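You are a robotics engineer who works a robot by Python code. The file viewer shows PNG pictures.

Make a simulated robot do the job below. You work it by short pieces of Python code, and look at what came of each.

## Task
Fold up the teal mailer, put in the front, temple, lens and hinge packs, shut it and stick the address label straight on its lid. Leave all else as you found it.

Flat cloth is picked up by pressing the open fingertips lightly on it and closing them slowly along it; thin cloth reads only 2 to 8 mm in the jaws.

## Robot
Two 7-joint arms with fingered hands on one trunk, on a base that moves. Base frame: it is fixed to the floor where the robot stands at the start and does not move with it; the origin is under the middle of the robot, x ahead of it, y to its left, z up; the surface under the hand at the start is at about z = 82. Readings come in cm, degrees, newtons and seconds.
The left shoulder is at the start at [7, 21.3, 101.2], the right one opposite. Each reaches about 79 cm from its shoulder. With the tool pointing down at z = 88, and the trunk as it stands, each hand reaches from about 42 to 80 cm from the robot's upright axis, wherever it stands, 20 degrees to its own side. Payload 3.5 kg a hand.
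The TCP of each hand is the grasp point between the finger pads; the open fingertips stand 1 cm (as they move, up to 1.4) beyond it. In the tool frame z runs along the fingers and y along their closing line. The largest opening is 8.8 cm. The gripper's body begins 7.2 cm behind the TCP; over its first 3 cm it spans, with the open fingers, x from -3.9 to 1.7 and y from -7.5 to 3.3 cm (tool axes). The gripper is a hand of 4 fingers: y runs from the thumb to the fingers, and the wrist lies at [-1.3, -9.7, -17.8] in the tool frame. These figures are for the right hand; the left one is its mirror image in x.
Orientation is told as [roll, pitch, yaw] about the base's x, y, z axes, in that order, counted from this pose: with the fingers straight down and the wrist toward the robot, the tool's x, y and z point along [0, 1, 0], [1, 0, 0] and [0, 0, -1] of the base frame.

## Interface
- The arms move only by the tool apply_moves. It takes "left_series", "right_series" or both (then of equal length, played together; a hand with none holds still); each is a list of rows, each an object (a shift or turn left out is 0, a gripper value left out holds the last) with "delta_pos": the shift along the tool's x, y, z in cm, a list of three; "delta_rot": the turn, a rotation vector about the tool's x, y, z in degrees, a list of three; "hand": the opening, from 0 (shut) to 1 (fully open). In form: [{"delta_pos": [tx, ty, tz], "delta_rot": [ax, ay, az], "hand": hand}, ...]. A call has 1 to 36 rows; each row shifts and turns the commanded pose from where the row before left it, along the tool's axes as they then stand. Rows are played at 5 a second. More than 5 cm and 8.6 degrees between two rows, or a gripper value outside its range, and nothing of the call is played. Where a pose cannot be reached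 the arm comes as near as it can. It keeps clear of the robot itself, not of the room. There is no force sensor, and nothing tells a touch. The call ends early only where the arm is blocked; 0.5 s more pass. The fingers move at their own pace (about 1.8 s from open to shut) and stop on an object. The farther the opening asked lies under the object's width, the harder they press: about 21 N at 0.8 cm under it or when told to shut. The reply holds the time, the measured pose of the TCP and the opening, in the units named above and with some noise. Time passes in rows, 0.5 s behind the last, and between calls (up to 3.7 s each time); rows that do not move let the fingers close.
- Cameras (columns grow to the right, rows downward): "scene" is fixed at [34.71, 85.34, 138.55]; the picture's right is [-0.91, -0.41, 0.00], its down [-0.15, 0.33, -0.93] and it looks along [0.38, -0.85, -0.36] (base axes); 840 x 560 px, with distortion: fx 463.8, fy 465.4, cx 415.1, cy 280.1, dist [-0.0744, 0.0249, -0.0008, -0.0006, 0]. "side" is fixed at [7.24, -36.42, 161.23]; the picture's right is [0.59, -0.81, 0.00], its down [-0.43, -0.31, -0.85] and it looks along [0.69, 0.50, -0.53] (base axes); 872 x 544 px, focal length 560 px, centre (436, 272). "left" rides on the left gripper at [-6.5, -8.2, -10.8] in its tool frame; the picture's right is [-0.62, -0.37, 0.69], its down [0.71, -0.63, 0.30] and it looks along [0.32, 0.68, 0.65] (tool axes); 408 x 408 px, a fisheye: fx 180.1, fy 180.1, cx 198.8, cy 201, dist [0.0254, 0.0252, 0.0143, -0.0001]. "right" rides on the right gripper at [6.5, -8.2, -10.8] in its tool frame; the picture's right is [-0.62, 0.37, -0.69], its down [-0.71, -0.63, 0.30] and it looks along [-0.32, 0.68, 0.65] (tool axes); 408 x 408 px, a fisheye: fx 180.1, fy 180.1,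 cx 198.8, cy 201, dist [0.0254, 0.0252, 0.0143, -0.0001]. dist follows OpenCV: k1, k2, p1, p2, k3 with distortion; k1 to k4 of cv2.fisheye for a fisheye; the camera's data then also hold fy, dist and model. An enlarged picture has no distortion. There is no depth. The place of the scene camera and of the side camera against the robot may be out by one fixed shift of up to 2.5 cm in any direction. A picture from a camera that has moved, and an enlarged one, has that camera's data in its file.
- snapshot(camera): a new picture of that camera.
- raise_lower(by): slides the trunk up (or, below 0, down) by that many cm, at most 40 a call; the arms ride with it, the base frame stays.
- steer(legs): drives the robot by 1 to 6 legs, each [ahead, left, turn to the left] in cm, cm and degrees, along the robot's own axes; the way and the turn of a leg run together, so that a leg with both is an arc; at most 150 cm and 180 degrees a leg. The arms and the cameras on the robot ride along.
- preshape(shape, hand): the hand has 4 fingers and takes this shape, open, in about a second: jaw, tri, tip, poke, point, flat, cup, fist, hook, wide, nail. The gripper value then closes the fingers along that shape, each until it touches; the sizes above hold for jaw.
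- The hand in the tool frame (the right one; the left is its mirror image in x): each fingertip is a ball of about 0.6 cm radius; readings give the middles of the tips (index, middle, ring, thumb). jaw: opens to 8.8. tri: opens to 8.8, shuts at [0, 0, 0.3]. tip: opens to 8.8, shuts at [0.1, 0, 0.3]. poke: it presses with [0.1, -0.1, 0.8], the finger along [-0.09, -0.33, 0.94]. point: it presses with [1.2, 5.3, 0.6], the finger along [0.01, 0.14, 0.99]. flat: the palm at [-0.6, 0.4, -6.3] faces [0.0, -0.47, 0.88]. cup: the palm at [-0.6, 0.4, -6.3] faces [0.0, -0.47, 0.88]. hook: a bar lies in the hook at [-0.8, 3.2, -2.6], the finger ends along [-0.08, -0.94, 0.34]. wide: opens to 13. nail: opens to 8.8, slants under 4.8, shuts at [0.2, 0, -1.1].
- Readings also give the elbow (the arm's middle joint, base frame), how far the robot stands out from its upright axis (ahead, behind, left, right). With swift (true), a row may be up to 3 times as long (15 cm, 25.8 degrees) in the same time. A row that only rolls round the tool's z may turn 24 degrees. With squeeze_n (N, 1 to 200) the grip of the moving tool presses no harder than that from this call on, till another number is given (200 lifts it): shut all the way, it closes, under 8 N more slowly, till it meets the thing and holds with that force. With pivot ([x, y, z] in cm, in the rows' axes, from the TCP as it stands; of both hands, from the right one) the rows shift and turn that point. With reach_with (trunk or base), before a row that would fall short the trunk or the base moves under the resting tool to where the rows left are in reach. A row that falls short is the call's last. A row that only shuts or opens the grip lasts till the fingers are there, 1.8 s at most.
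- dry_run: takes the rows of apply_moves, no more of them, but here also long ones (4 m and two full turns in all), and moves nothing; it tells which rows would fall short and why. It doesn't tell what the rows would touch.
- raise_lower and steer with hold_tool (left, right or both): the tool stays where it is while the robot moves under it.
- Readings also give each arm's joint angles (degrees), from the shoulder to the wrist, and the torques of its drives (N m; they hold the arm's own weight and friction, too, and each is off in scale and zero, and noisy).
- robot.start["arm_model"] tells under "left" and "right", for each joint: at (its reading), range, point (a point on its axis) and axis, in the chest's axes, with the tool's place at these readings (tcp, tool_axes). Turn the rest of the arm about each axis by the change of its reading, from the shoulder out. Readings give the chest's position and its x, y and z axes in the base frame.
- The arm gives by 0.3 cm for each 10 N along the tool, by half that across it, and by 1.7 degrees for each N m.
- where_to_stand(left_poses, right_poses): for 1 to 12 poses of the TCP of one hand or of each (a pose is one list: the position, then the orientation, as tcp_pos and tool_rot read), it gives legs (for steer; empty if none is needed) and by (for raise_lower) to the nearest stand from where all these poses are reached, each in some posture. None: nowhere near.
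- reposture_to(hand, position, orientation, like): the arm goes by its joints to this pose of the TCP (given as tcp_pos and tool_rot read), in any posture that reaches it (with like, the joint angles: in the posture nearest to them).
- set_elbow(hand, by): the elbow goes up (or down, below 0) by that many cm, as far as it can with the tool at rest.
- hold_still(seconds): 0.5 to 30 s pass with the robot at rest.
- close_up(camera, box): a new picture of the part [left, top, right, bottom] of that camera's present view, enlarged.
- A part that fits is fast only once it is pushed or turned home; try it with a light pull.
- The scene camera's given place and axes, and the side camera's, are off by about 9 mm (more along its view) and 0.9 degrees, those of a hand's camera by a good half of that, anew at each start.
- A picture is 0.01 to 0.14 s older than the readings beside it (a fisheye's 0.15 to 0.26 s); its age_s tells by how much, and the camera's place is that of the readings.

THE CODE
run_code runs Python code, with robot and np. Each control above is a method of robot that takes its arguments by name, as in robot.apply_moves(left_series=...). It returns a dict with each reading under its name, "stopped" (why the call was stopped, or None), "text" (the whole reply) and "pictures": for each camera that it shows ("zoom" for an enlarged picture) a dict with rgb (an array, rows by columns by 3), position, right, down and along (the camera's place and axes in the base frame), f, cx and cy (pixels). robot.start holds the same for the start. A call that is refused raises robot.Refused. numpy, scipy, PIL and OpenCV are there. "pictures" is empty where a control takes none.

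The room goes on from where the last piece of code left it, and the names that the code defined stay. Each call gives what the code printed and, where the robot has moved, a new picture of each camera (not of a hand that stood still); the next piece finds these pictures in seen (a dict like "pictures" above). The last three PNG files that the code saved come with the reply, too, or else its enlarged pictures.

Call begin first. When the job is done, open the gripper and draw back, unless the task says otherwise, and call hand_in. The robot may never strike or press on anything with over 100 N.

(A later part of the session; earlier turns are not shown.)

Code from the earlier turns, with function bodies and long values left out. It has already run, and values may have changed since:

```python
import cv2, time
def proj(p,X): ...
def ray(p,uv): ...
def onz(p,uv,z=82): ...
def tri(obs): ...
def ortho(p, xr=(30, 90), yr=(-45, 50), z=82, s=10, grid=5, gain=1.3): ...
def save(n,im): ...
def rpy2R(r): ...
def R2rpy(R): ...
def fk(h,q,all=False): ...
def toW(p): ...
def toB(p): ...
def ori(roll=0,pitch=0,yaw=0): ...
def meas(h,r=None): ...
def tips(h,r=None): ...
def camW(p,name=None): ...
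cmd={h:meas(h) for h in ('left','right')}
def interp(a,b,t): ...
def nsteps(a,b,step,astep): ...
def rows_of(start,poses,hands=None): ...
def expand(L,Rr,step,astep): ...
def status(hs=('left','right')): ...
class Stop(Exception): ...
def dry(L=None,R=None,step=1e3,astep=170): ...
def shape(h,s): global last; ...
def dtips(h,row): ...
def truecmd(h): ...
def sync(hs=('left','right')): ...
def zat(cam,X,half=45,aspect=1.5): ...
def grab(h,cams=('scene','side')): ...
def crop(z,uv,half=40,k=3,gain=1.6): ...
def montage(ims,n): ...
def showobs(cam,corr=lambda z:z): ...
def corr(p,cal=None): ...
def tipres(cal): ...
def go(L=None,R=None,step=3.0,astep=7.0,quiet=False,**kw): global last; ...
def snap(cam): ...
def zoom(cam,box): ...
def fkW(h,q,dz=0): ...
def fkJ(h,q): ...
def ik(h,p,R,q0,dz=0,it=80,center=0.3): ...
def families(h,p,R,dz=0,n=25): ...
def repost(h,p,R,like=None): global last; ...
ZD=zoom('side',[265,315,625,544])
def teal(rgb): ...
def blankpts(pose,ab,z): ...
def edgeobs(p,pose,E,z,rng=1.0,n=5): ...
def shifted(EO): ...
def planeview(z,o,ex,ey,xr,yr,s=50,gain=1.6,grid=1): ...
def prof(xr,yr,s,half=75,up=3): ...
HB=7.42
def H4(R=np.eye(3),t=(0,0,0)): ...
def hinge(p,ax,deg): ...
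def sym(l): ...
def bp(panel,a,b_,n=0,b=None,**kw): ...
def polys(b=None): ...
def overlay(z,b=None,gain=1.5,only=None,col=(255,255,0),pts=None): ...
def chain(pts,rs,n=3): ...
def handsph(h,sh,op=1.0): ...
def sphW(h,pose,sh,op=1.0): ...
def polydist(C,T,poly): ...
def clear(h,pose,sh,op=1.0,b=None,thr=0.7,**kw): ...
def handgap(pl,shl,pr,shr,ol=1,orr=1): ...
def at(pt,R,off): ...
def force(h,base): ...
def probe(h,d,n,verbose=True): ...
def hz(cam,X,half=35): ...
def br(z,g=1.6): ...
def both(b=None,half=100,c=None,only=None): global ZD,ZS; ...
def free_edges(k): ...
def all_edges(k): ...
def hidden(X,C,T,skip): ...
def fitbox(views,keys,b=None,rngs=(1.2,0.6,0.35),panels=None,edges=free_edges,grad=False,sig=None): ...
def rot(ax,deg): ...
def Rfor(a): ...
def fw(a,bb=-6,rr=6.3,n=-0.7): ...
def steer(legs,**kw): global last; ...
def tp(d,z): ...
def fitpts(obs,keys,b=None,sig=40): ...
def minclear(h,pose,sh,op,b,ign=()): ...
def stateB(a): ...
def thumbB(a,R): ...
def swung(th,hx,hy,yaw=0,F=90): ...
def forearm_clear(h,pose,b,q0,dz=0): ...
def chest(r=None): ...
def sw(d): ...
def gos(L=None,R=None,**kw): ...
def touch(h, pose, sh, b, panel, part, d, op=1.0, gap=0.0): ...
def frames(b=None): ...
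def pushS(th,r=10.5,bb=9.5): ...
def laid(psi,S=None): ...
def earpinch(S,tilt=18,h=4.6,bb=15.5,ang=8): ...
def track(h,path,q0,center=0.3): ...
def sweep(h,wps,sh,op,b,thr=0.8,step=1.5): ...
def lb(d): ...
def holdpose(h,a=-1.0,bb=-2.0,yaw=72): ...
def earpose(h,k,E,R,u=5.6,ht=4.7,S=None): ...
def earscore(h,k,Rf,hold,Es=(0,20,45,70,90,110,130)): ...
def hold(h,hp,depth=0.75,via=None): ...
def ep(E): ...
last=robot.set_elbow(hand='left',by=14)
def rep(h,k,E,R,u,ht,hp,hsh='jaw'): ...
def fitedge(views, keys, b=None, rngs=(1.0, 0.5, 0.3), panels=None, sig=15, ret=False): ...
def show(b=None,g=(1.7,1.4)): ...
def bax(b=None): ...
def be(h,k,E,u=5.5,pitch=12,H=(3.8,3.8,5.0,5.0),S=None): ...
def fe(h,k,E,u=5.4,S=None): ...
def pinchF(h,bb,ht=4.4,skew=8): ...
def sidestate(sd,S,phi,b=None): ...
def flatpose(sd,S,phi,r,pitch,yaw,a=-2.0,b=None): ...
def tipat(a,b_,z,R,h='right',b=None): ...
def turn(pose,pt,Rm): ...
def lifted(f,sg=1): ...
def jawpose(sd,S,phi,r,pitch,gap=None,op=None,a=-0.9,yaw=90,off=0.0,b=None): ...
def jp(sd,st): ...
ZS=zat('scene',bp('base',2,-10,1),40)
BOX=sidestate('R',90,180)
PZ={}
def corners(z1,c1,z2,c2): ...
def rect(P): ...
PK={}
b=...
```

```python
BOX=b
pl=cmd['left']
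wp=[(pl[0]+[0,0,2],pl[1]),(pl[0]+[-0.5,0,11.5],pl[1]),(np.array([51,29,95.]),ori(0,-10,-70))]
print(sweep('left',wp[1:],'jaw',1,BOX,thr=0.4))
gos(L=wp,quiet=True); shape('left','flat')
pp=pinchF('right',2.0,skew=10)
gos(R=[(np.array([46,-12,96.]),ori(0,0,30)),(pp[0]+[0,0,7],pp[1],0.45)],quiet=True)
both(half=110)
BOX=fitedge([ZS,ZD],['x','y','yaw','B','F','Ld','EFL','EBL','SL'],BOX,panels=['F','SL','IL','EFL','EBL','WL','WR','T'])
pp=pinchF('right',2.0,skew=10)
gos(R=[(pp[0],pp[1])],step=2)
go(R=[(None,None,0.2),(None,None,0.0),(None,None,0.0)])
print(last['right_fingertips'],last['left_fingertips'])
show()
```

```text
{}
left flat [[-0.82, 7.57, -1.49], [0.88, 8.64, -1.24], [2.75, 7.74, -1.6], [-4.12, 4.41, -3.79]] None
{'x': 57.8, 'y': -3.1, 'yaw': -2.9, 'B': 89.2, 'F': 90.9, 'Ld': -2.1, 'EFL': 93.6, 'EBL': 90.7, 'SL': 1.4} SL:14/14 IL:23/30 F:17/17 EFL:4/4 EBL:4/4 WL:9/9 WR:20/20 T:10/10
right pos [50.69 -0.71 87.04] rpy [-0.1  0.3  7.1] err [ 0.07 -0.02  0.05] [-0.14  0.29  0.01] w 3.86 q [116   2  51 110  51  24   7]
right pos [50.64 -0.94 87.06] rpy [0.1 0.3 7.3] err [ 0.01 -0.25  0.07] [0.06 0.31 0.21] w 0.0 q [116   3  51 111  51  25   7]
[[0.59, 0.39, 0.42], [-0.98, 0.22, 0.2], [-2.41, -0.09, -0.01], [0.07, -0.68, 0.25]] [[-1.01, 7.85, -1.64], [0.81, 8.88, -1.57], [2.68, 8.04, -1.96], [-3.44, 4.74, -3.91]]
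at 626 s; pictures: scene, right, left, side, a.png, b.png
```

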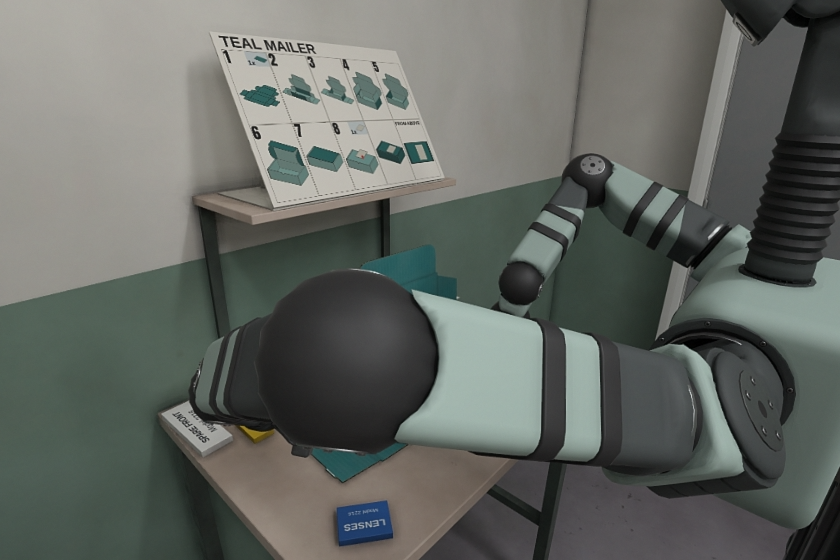

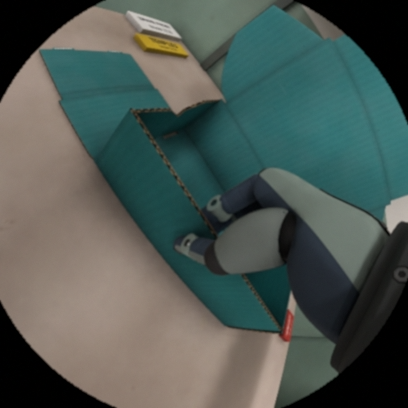

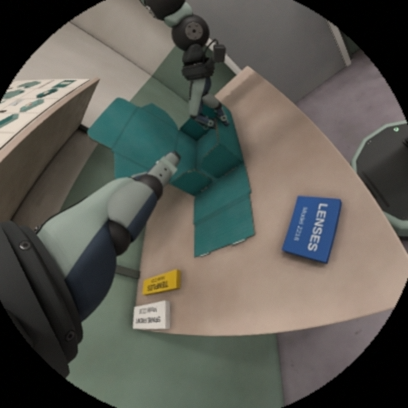

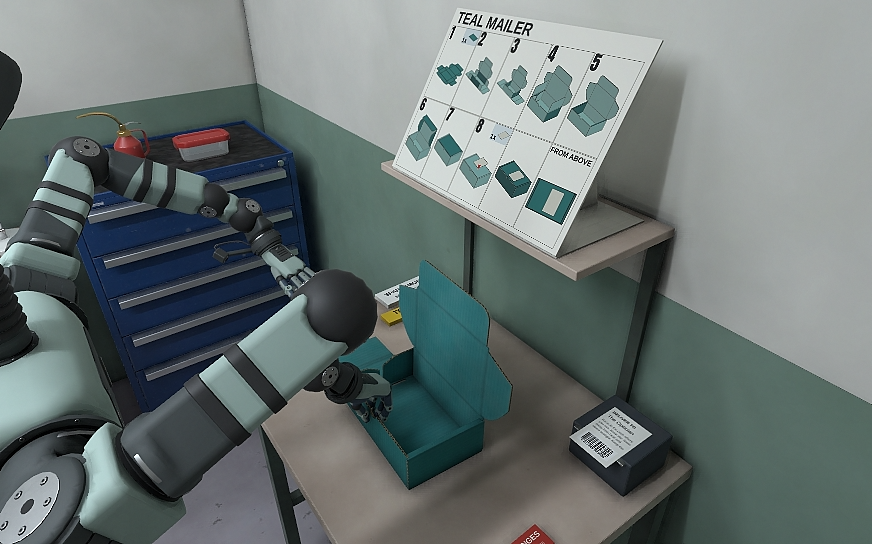

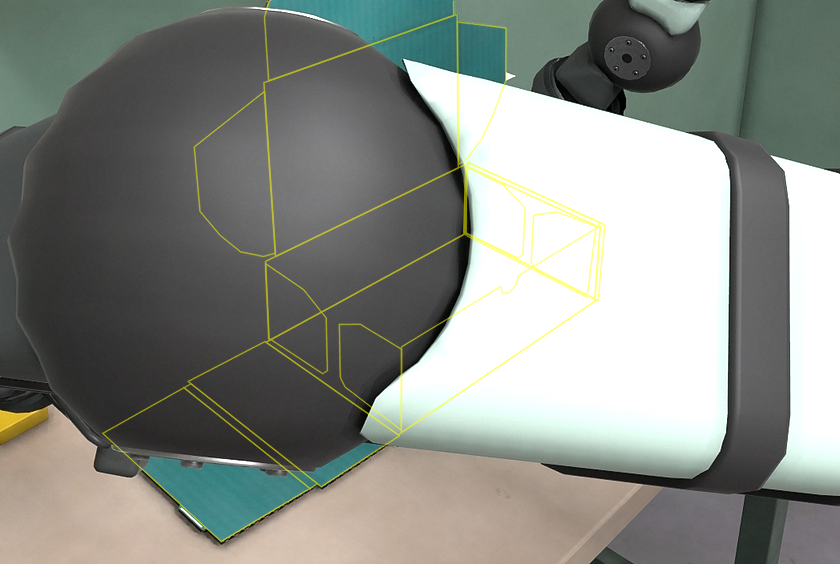

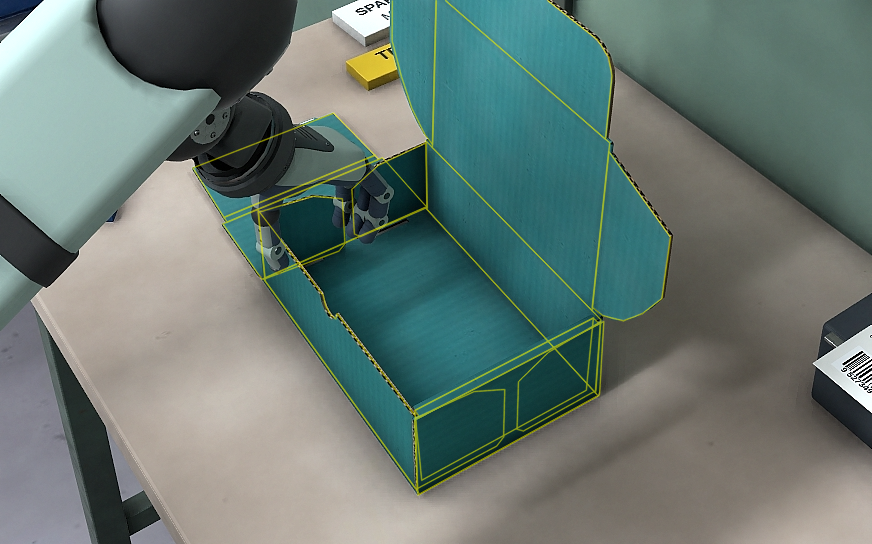

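```python
s=snap('side'); print('cabinet foot',onz(corr(s),np.array([157,445.]),0),onz(corr(s),np.array([240,412.]),0))
ea,eb=bax(); TFL=np.array([0.85,8.6,-1.3])
Rf=ori(0,-17,-78)
def packclear(h,pose,sh,op=1.0,skip=()):
    C,r,nm=sphW(h,pose,sh,op); out={}
    for k,d in PK.items():
        if k in skip: continue
        Rz=rot([0,0,1],d['yaw']); L=(C-d['c'])@Rz
        e=np.c_[np.maximum(abs(L[:,0])-d['L']/2,0),np.maximum(abs(L[:,1])-d['W']/2,0),np.maximum(L[:,2],0)]
        g=np.linalg.norm(e,axis=1)-r; out[k]=(round(float(g.min()),1),nm[g.argmin()])
    return out
p0=at([55.0,26.8,85.3],Rf,TFL); p1=at([55.0,26.3,83.4],Rf,TFL); p2=at([56.3,19.8,83.4],Rf,TFL)
for ps in (p0,p1,p2): print(packclear('left',ps,'flat'),clear('left',ps,'flat',thr=1.0))
gos(L=[(p0[0]+[0,0,4],p0[1]),p0]); print(tips('left'))
P0=cmd['right']; piv=bp('base',HB,0,-0.09)
def lifted(f): return turn(P0,piv,rot(eb,11.5*f))
gos(R=[lifted(f) for f in (0.25,0.5,0.75,1.0)],step=0.5,astep=1.5)
both(half=110)
BL=fitedge([ZS,ZD],['x','y','z','yaw','tx','ty','B','F','SL'],dict(BOX,z=BOX['z']+1.5,ty=11.5),rngs=(1.6,0.8,0.4),panels=['F','SL','IL','EFL','EBL','WL','WR','T','SR']); show(BL)
print([bp('IL',a,26.9,b=BL) for a in (-6.85,0,6.85)])
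```

```text
cabinet foot [ 19.   109.26   0.  ] [ 49.17 107.28   0.  ]
{'lens': (3.2, 'thumb'), 'front': (17.3, 'fingers'), 'temple': (13.6, 'fingers')} {}
{'lens': (1.7, 'thumb'), 'front': (17.3, 'fingers'), 'temple': (13.5, 'fingers')} {'fingers-table': 0.2}
{'lens': (2.1, 'thumb'), 'front': (17.6, 'palm'), 'temple': (12.7, 'fingers')} {'fingers-IL': -0.3, 'fingers-table': 0.2}
left pos [52.56 34.23 81.47] rpy [ -0.4 -17.2 -78.2] err [ 0.02 -0.07 -0.07] [-0.27  0.33 -0.32] w 0.0 q [  94   55   32   64  -19  -61 -106]
[[52.96 27.21 85.51]
 [55.   26.54 85.59]
 [56.71 27.68 85.79]
 [49.9  30.23 86.63]]
right pos [51.9  -0.79 89.86] rpy [ 2.  11.3  7.6] err [ 0.03 -0.04  0.03] [-0.02 -0.03  0.31] w 0.0 q [118   6  54 102  49   5  -2]
{'x': 57.6, 'y': -3.1, 'z': 83.9, 'yaw': -5.5, 'tx': 0.1, 'ty': 12.4, 'B': 89.4, 'F': 90.2, 'SL': -0.2} F:34/34 SL:15/15 EFL:4/4 EBL:19/19 WL:21/21 WR:24/25 SR:17/24 IL:7/7 T:7/7
[array([53.54, 24.27, 85.33]), array([60.2 , 23.63, 83.86]), array([66.86, 22.99, 82.39])]
at 630 s; pictures: scene, right, left, side, a.png, b.png
```

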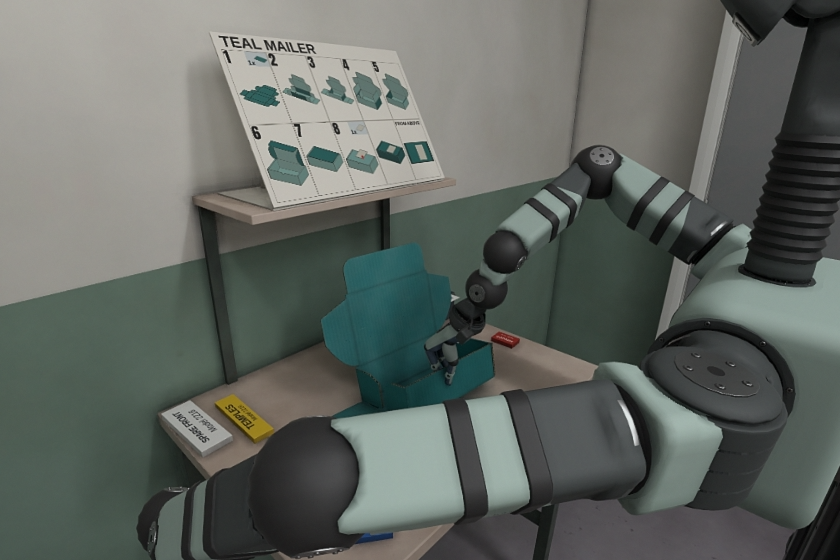

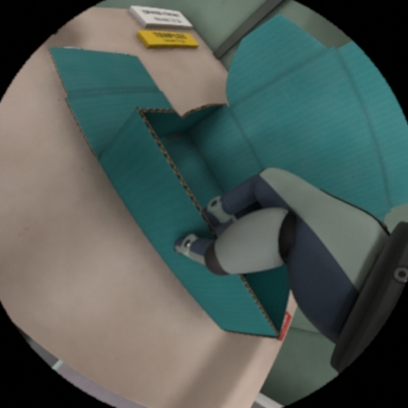

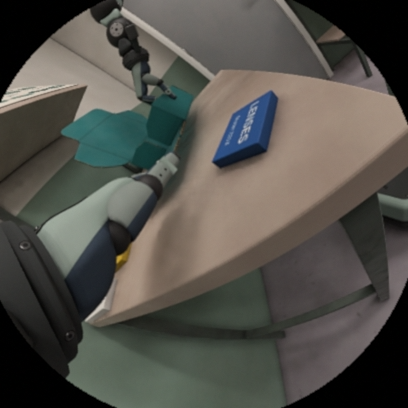

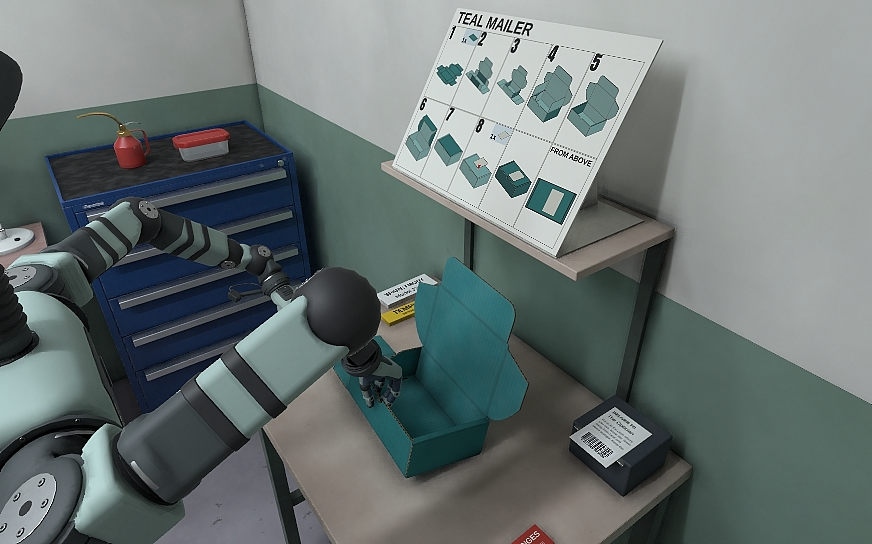

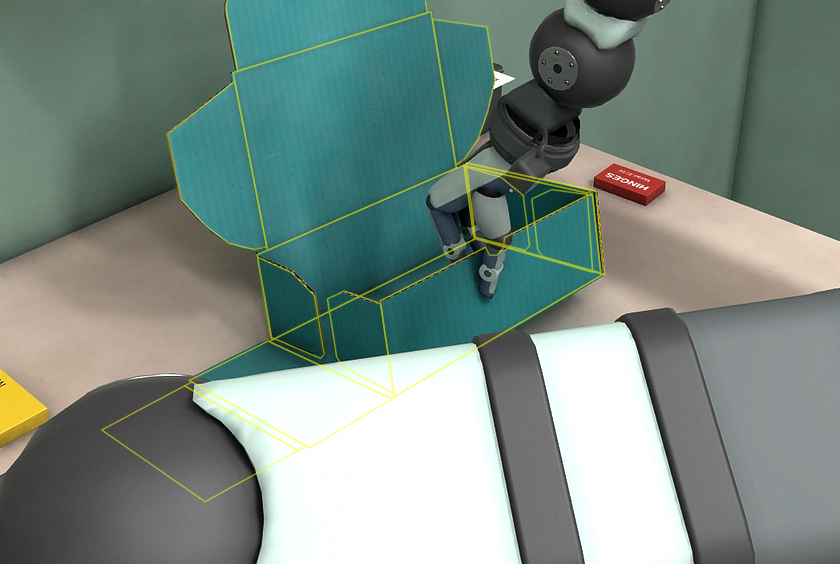

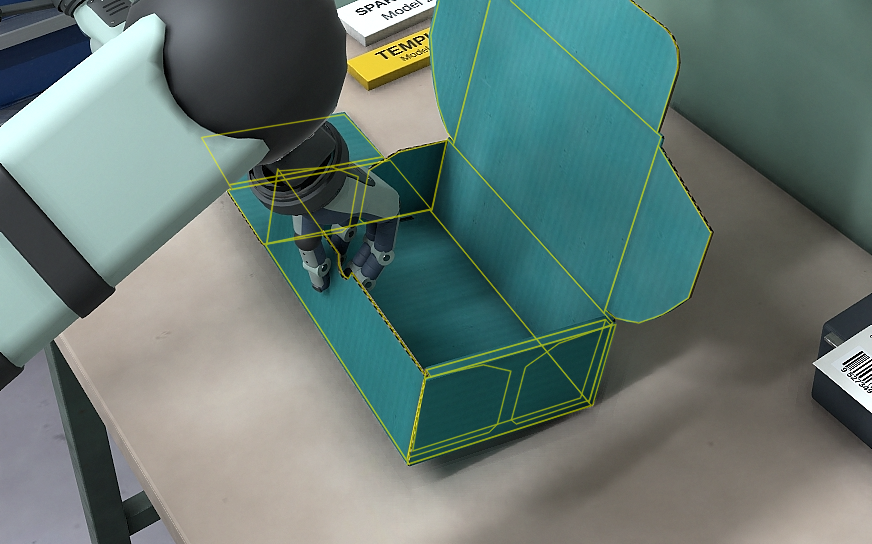

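```python
gos(R=[lifted(f) for f in (1.2,1.4)],step=0.5,astep=1.5,quiet=True)
p1=at([55.0,26.3,83.2],Rf,TFL); p2=at([56.0,19.8,83.3],Rf,TFL)
gos(L=[p1],step=1.0); print(tips('left'))
gos(L=[p2],step=0.8)
gos(R=[lifted(f) for f in (1.2,1.0,0.75,0.5,0.25,0.0)],step=0.5,astep=1.5)
both(half=110); ZR=hz('right',bp('base',-2,18,2),70)
PN=['F','SL','IL','EFL','EBL','WL','WR','T']
b=fitedge([ZS,ZD],['x','y','yaw','B','F'],dict(BOX,yaw=-5,SL=14,UL=3,IL=6),rngs=(1.6,0.8,0.4),panels=PN); 
b=fitedge([ZS,ZD,ZR],['SL','IL'],b,rngs=(1.6,0.8,0.4),panels=['SL','IL']); show(b); save('c.png',cv2.resize(overlay(ZR,b),None,fx=2,fy=2))
```

```text
left pos [52.61 33.73 79.44] rpy [ -0.4 -17.2 -78.2] err [ 0.07 -0.07 -0.  ] [-0.27  0.33 -0.32] w 0.0 q [  89   53   34   61  -21  -60 -106]
[[53.11 26.74 83.41]
 [55.06 26.05 83.56]
 [56.76 27.18 83.76]
 [49.96 29.74 84.6 ]]
left pos [53.53 27.45 79.76] rpy [ -0.3 -17.1 -78.1] err [-0.01  0.16  0.22] [-0.16  0.26 -0.19] w 0.0 q [  94   49   32   71  -19  -50 -105]
right pos [50.63 -0.65 86.93] rpy [-0.1  0.1  6.9] err [ 0.    0.04 -0.06] [-0.11  0.09 -0.19] w 0.0 q [116   2  51 110  52  25   8]
{'x': 57.4, 'y': -3.6, 'yaw': -7.1, 'B': 88.2, 'F': 92.4} F:17/17 EBL:11/17 WL:25/28 WR:20/25 SL:0/1 IL:9/9 EFL:0/4 T:11/11
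{'SL': 13.0, 'IL': 8.1} SL:3/12 IL:21/37
at 638 s; pictures: scene, right, left, side, a.png, b.png, c.png
```

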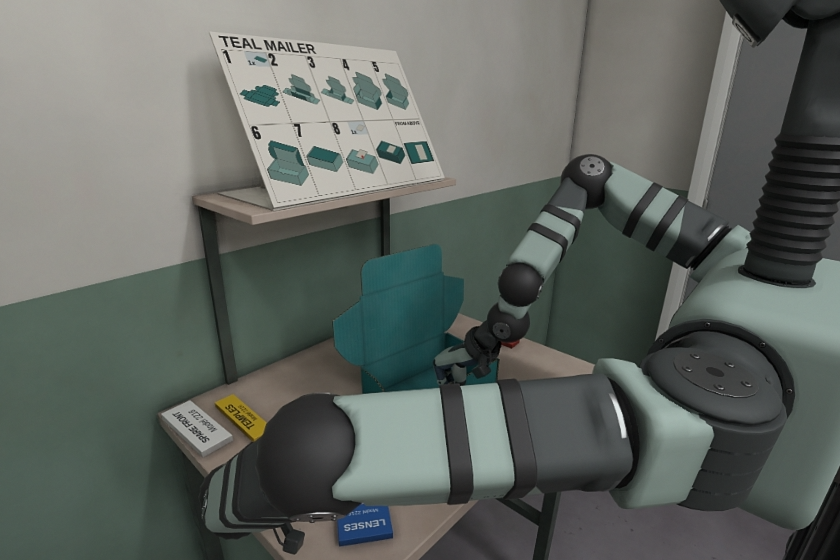

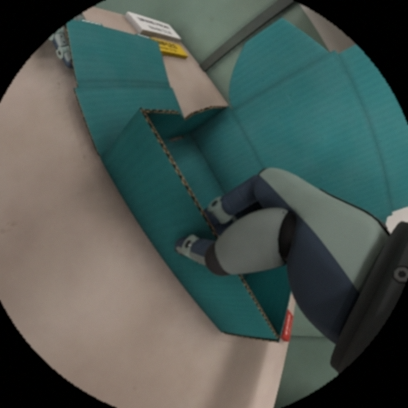

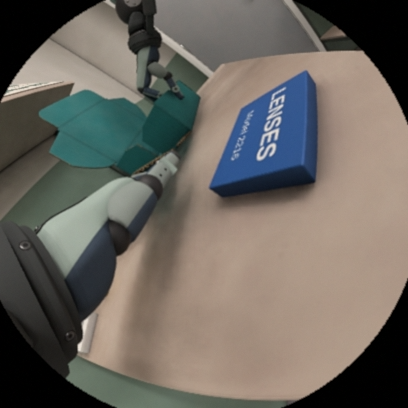

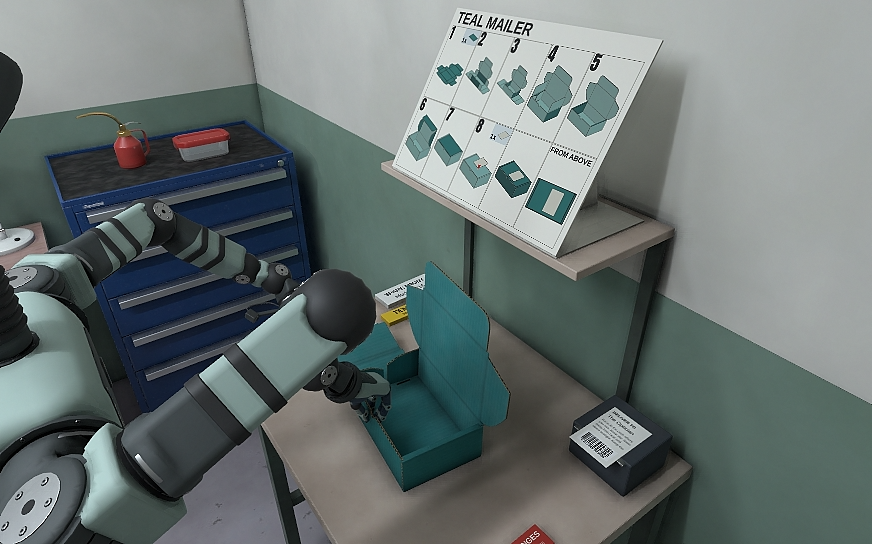

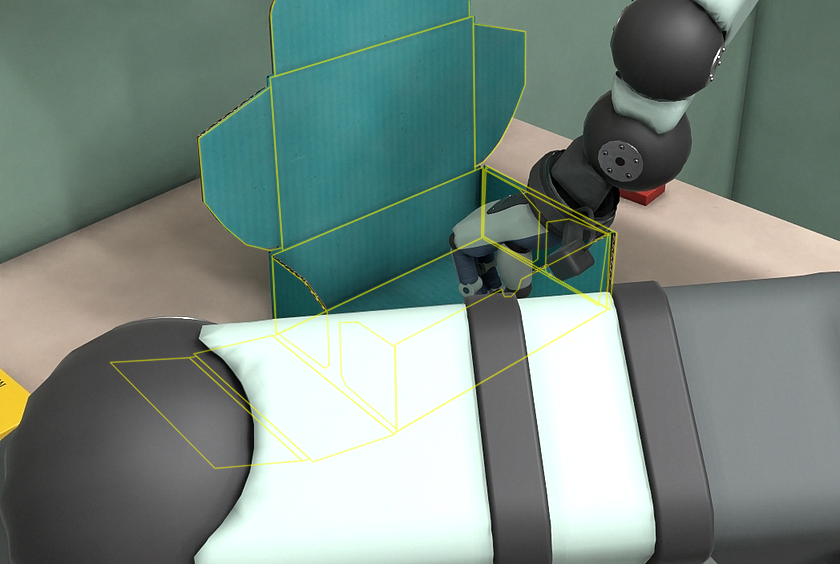

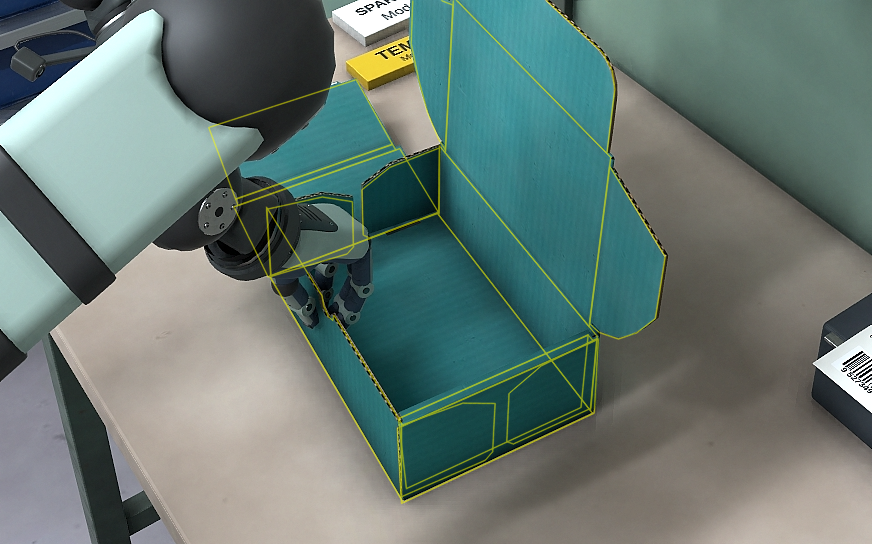

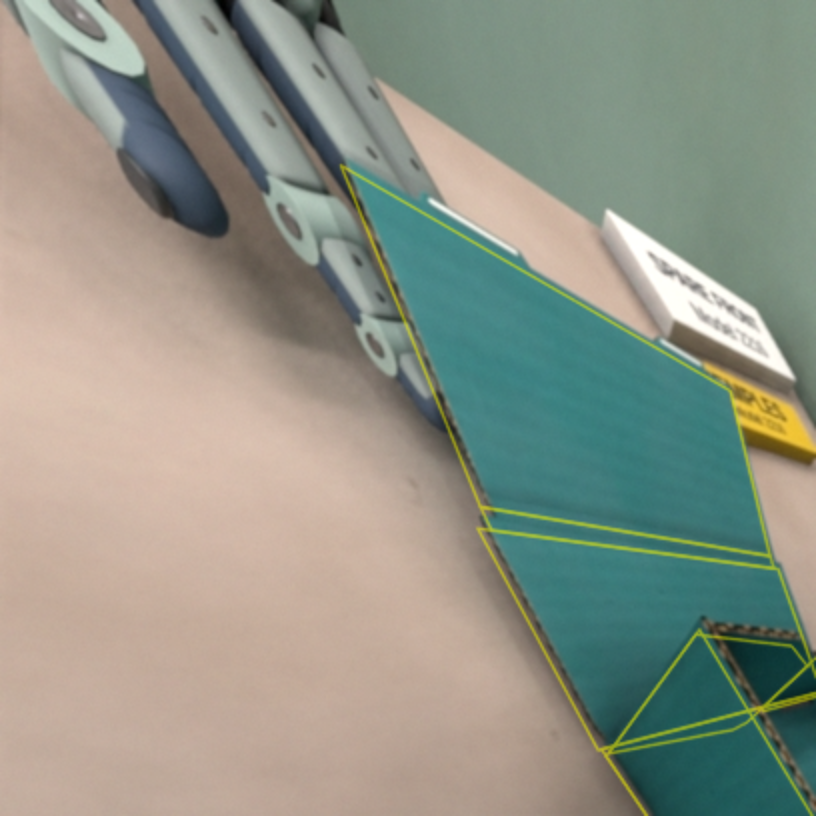

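```python
BOX=b
go(R=[(None,None,0.45),(None,None,0.45)],quiet=True)
gos(R=[(cmd['right'][0]+[0,0,7.5],None),(None,None,1.0)],quiet=True)
hpR=holdpose('right',a=-1.0,bb=-3.8,yaw=70)
print(sweep('right',[(hpR[0]+[0,0,10],hpR[1]),(hpR[0]+[0,0,2],hpR[1])],'jaw',1,BOX,thr=1.2))
hold('right',hpR,0.85)
both(half=110); ZR=hz('right',bp('base',-2,14,3),80)
BOX=fitedge([ZS,ZD],['x','y','yaw','B','F','SL','IL','Ld','EFL','EBL'],BOX,panels=PN); show(); save('c.png',cv2.resize(overlay(ZR,BOX),None,fx=2,fy=2))
```

```text
{}
right pos [56.2  -7.19 83.09] rpy [-0.4 -1.3 63. ] err [0.26 0.04 0.89] [ 0.98 -0.95  0.14] w 7.9 q [105  26  41  92   9  -8 -81]
press [-1.35 -2.04 15.28] [83.03 82.97 83.18 82.88]
{'x': 57.5, 'y': -3.6, 'yaw': -6.7, 'B': 87.7, 'F': 91.6, 'SL': 14.5, 'IL': 2.9, 'Ld': -0.7, 'EFL': 91.7, 'EBL': 90.4} F:17/18 EBL:18/18 WL:28/28 WR:25/25 T:13/13 SL:9/9 IL:23/23 EFL:7/7
at 652 s; pictures: scene, right, side, a.png, b.png, c.png
```

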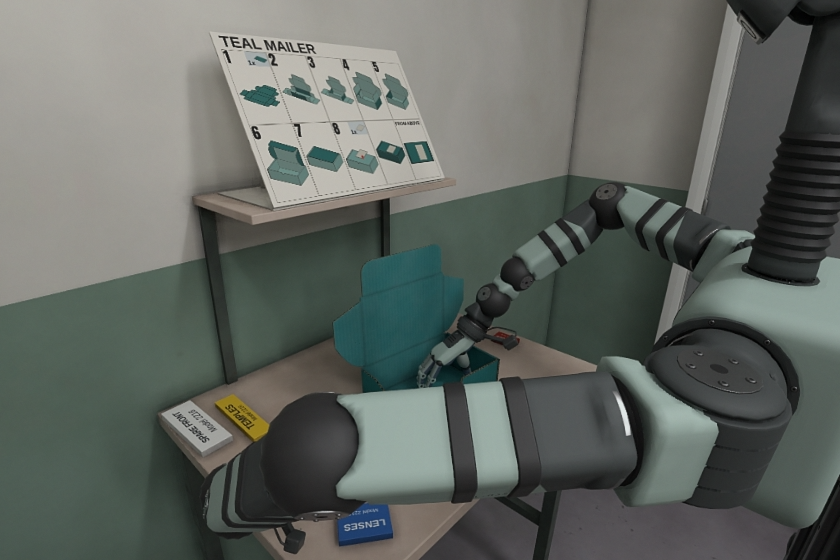

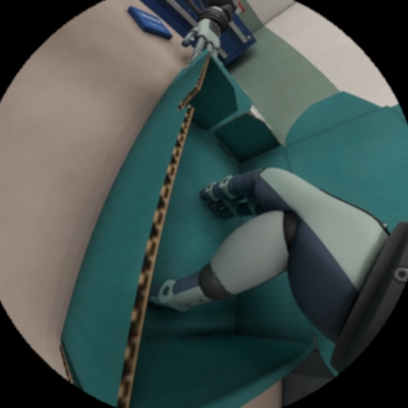

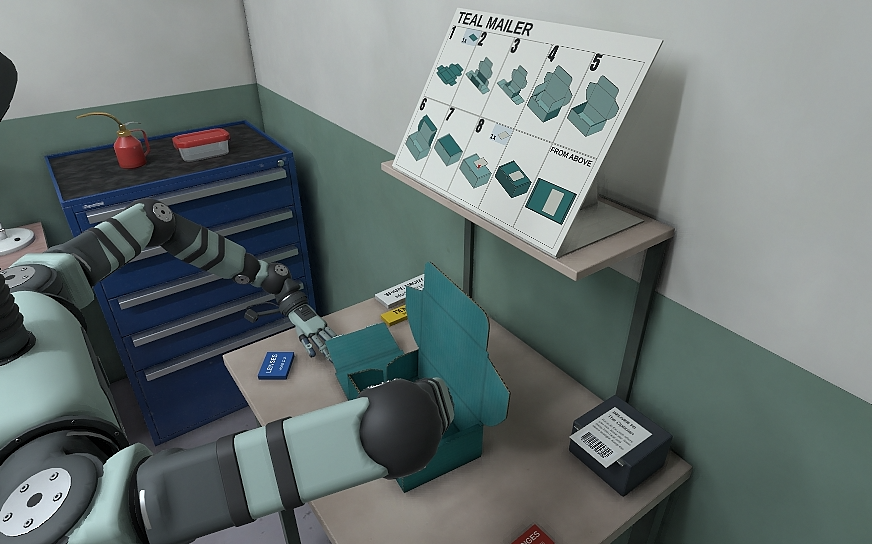

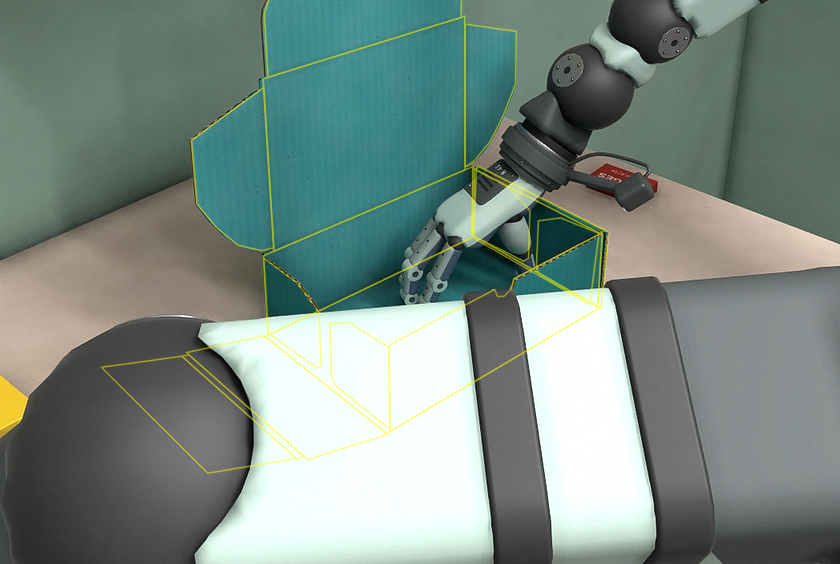

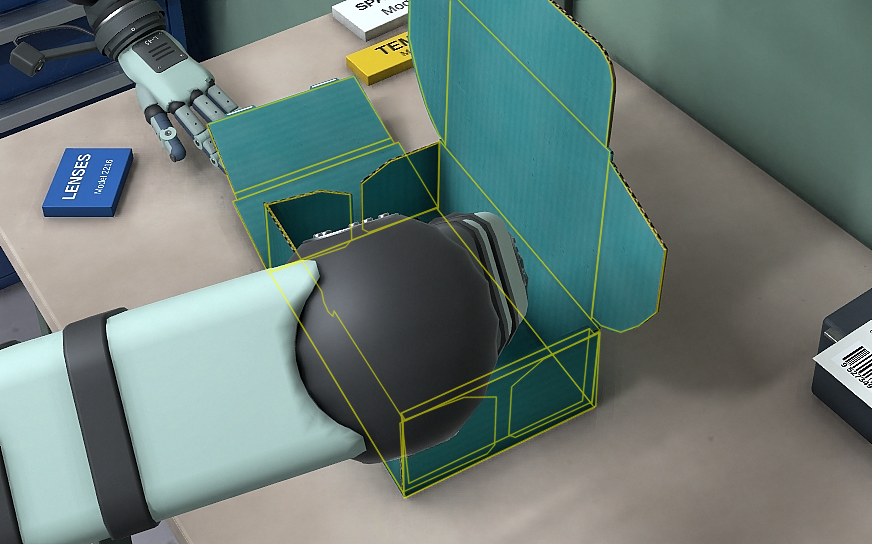

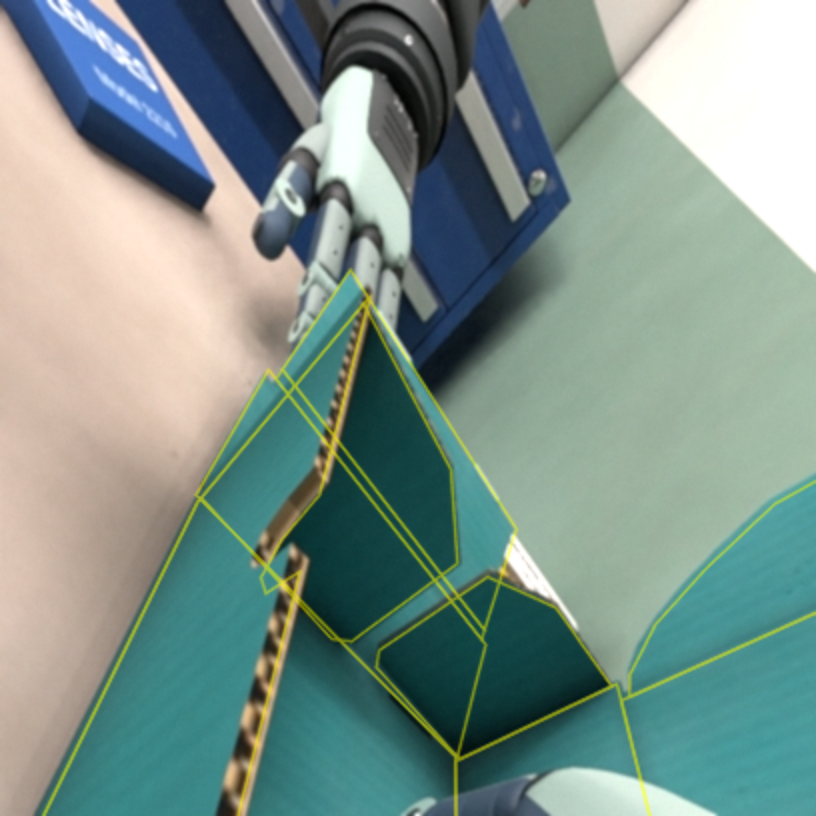

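```python
path=[(22,8,2.0,-17,71,-3.8),(30,10,2.2,-18,71,-3.2),(40,10,2.5,-19,71,-2.6),(50,10,3,-19,72,-2),(60,10,3,-19,73,-2),(70,10,3,-19,75,-2),(80,10,3.3,-19,77,-2),(88,9,3.5,-19,78,-2),
      (90,15,4.0,-19,79,-1.8),(90,25,4.5,-18,81,-1.5),(90,37,4.9,-15,83,-1.5),(90,50,5,-12,85,-1.5),(90,62,5,-9,85,-1.5)]
wp=[flatpose('L',S,phi,r,pt,yw,a)[0] for S,phi,r,pt,yw,a in path]
print(cmd['left'][0],wp[0][0],[handgap(w,'flat',meas('right'),'jaw') for w in wp[-2:]])
gos(L=wp,step=0.9)
both(half=80,c=bp('base',0,8,5)); ZR=hz('right',bp('base',0,9,5),75)
b=fitedge([ZS,ZD],['x','y','yaw','B','F','SL','UL','IL'],sidestate('L',90,60),panels=PN); show(b); save('c.png',cv2.resize(overlay(ZR,b),None,fx=2,fy=2))
```

```text
[53.54 27.3  79.54] [53.66 25.52 81.95] [(9.0, 'fingers', 'index'), (8.0, 'fingers', 'index')]
left pos [56.15 12.18 90.71] rpy [ -0.2  -9.4 -91.5] err [-0.08 -0.1   0.16] [-0.39  0.21  0.13] w 0.0 q [113  30  33  80  -6 -47 -97]
{'x': 57.5, 'y': -3.6, 'yaw': -6.8, 'B': 87.6, 'F': 91.2, 'SL': 90.9, 'UL': 26.7, 'IL': 26.4} F:17/18 SL:23/23 IL:26/31 EBL:7/9 EFL:6/6 WL:10/10 WR:20/20 T:9/9
at 663 s; pictures: scene, left, side, a.png, b.png, c.png
```

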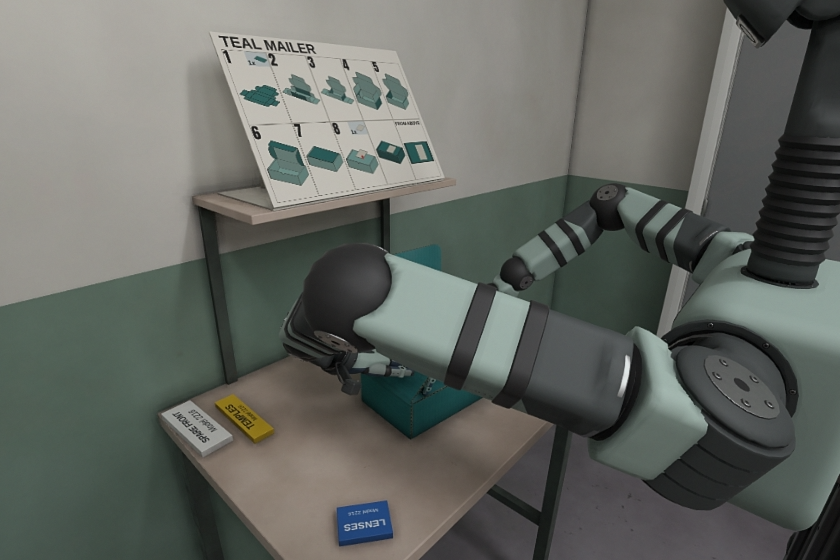

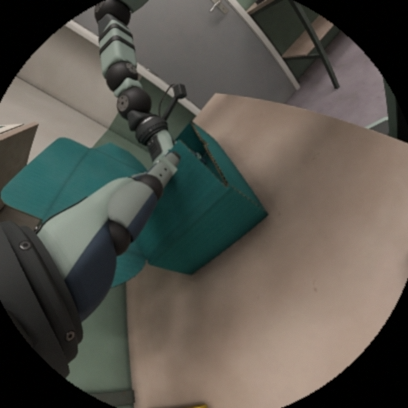

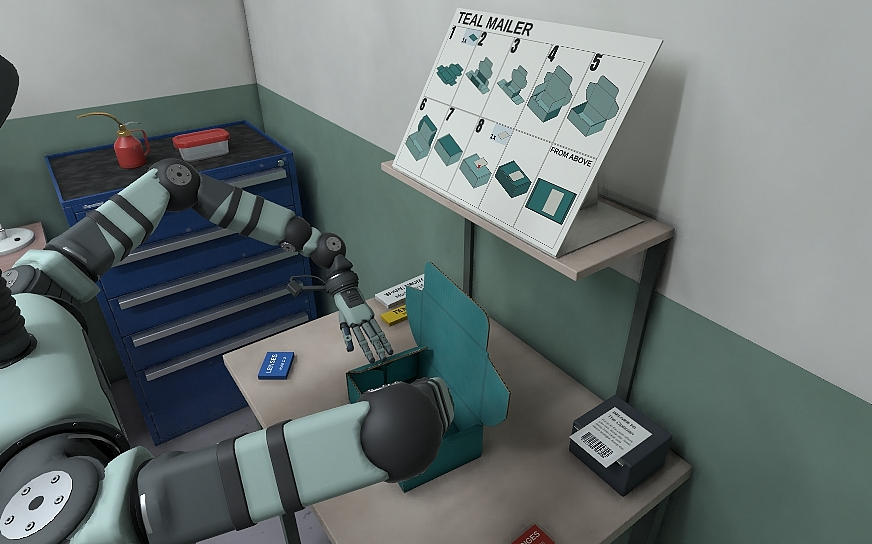

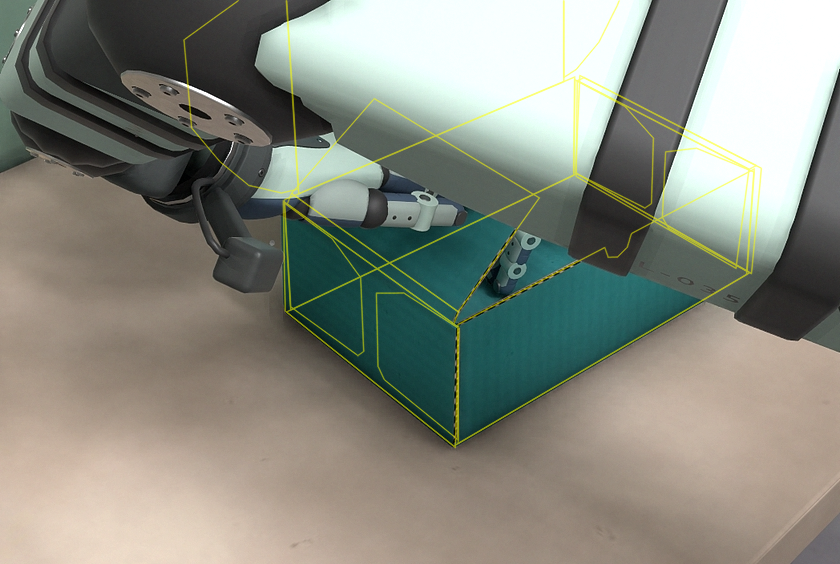

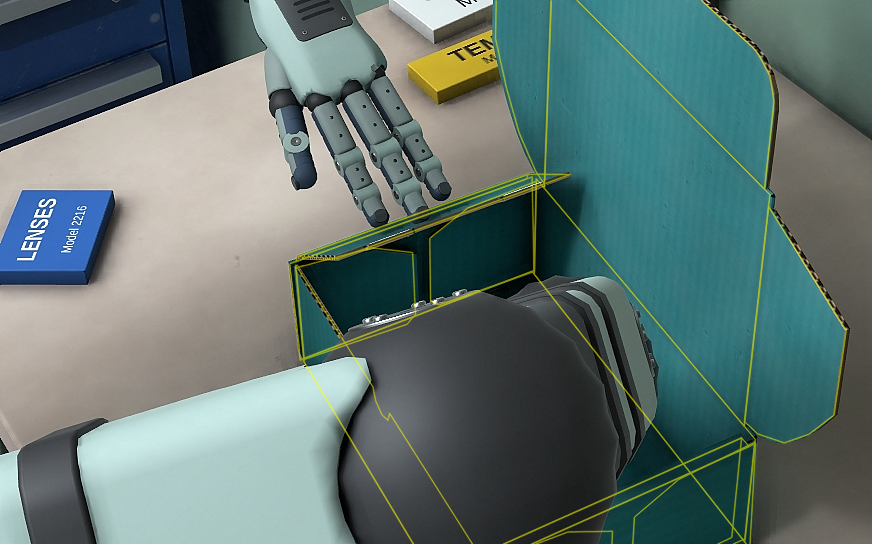

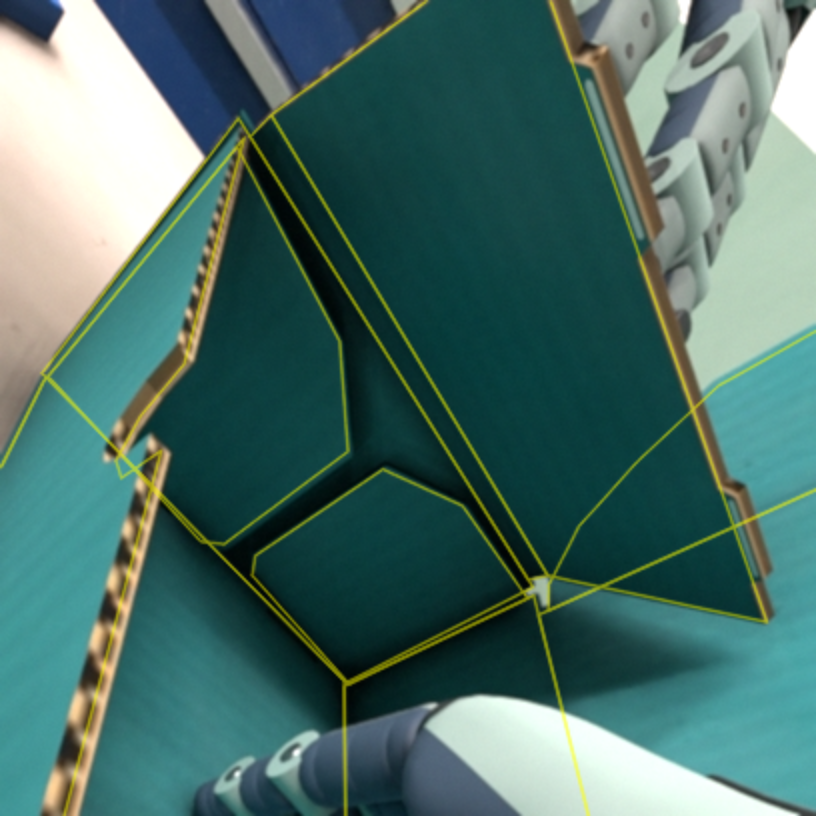

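```python
BOX.update({k:b[k] for k in ('x','y','yaw','B','F')})
path=[(91,72,5.1,-6,85),(91,84,5.2,-3,85),(91,95,5.3,0,85),(91,106,5.4,3,85)]
wp=[flatpose('L',S,phi,r,pt,yw,-1.5)[0] for S,phi,r,pt,yw in path]
print([handgap(w,'flat',meas('right'),'jaw') for w in wp[-2:]])
gos(L=wp,step=0.7)
ZR=hz('right',bp('base',0,9,5),75); save('c.png',cv2.resize(br(ZR),None,fx=2,fy=2))
path=[(90,85,5.2,0,85),(86,65,5.2,-3,85),(76,55,5.2,-5,85),(66,45,5.2,-8,85),(56,35,5.2,-10,85)]
gos(L=[flatpose('L',S,phi,r,pt,yw,-1.5)[0] for S,phi,r,pt,yw in path],step=1.2)
gos(L=[(np.array([55,24,96.]),ori(0,-10,-85))],quiet=True)
shape('left','jaw')
both(half=80,c=bp('base',0,10,5))
b=fitedge([ZS,ZD],['x','y','yaw','B','F','SL','UL','IL'],sidestate('L',69,62),rngs=(2,1,0.5,0.3),panels=PN); show(b)
```

```text
[(5.3, 'fingers', 'index'), (4.8, 'fingers', 'index')]
left pos [56.1  10.97 88.56] rpy [  0.2   2.6 -91.9] err [-0.01 -0.11  0.28] [-0.41 -0.19 -0.08] w 0.0 q [115  20  29  82   0 -41 -96]
left pos [57.35 21.36 91.45] rpy [ -0.1  -9.9 -91.9] err [-0.06 -0.19  0.01] [ 0.1   0.1  -0.08] w 0.0 q [ 112   36   28   70   -9  -61 -101]
left jaw [[-0.51, 5.22, 0.13], [0.85, 5.14, 0.27], [2.31, 5.52, -0.1], [-0.75, -4.39, 0.3]] None
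{'x': 57.6, 'y': -3.6, 'yaw': -6.7, 'B': 87.8, 'F': 90.9, 'SL': 68.0, 'UL': 47.8, 'IL': 8.2} F:10/10 SL:20/21 IL:28/29 EFL:9/9 EBL:9/12 WL:9/9 WR:16/16 T:12/12
at 675 s; pictures: scene, left, side, c.png, a.png, b.png
```

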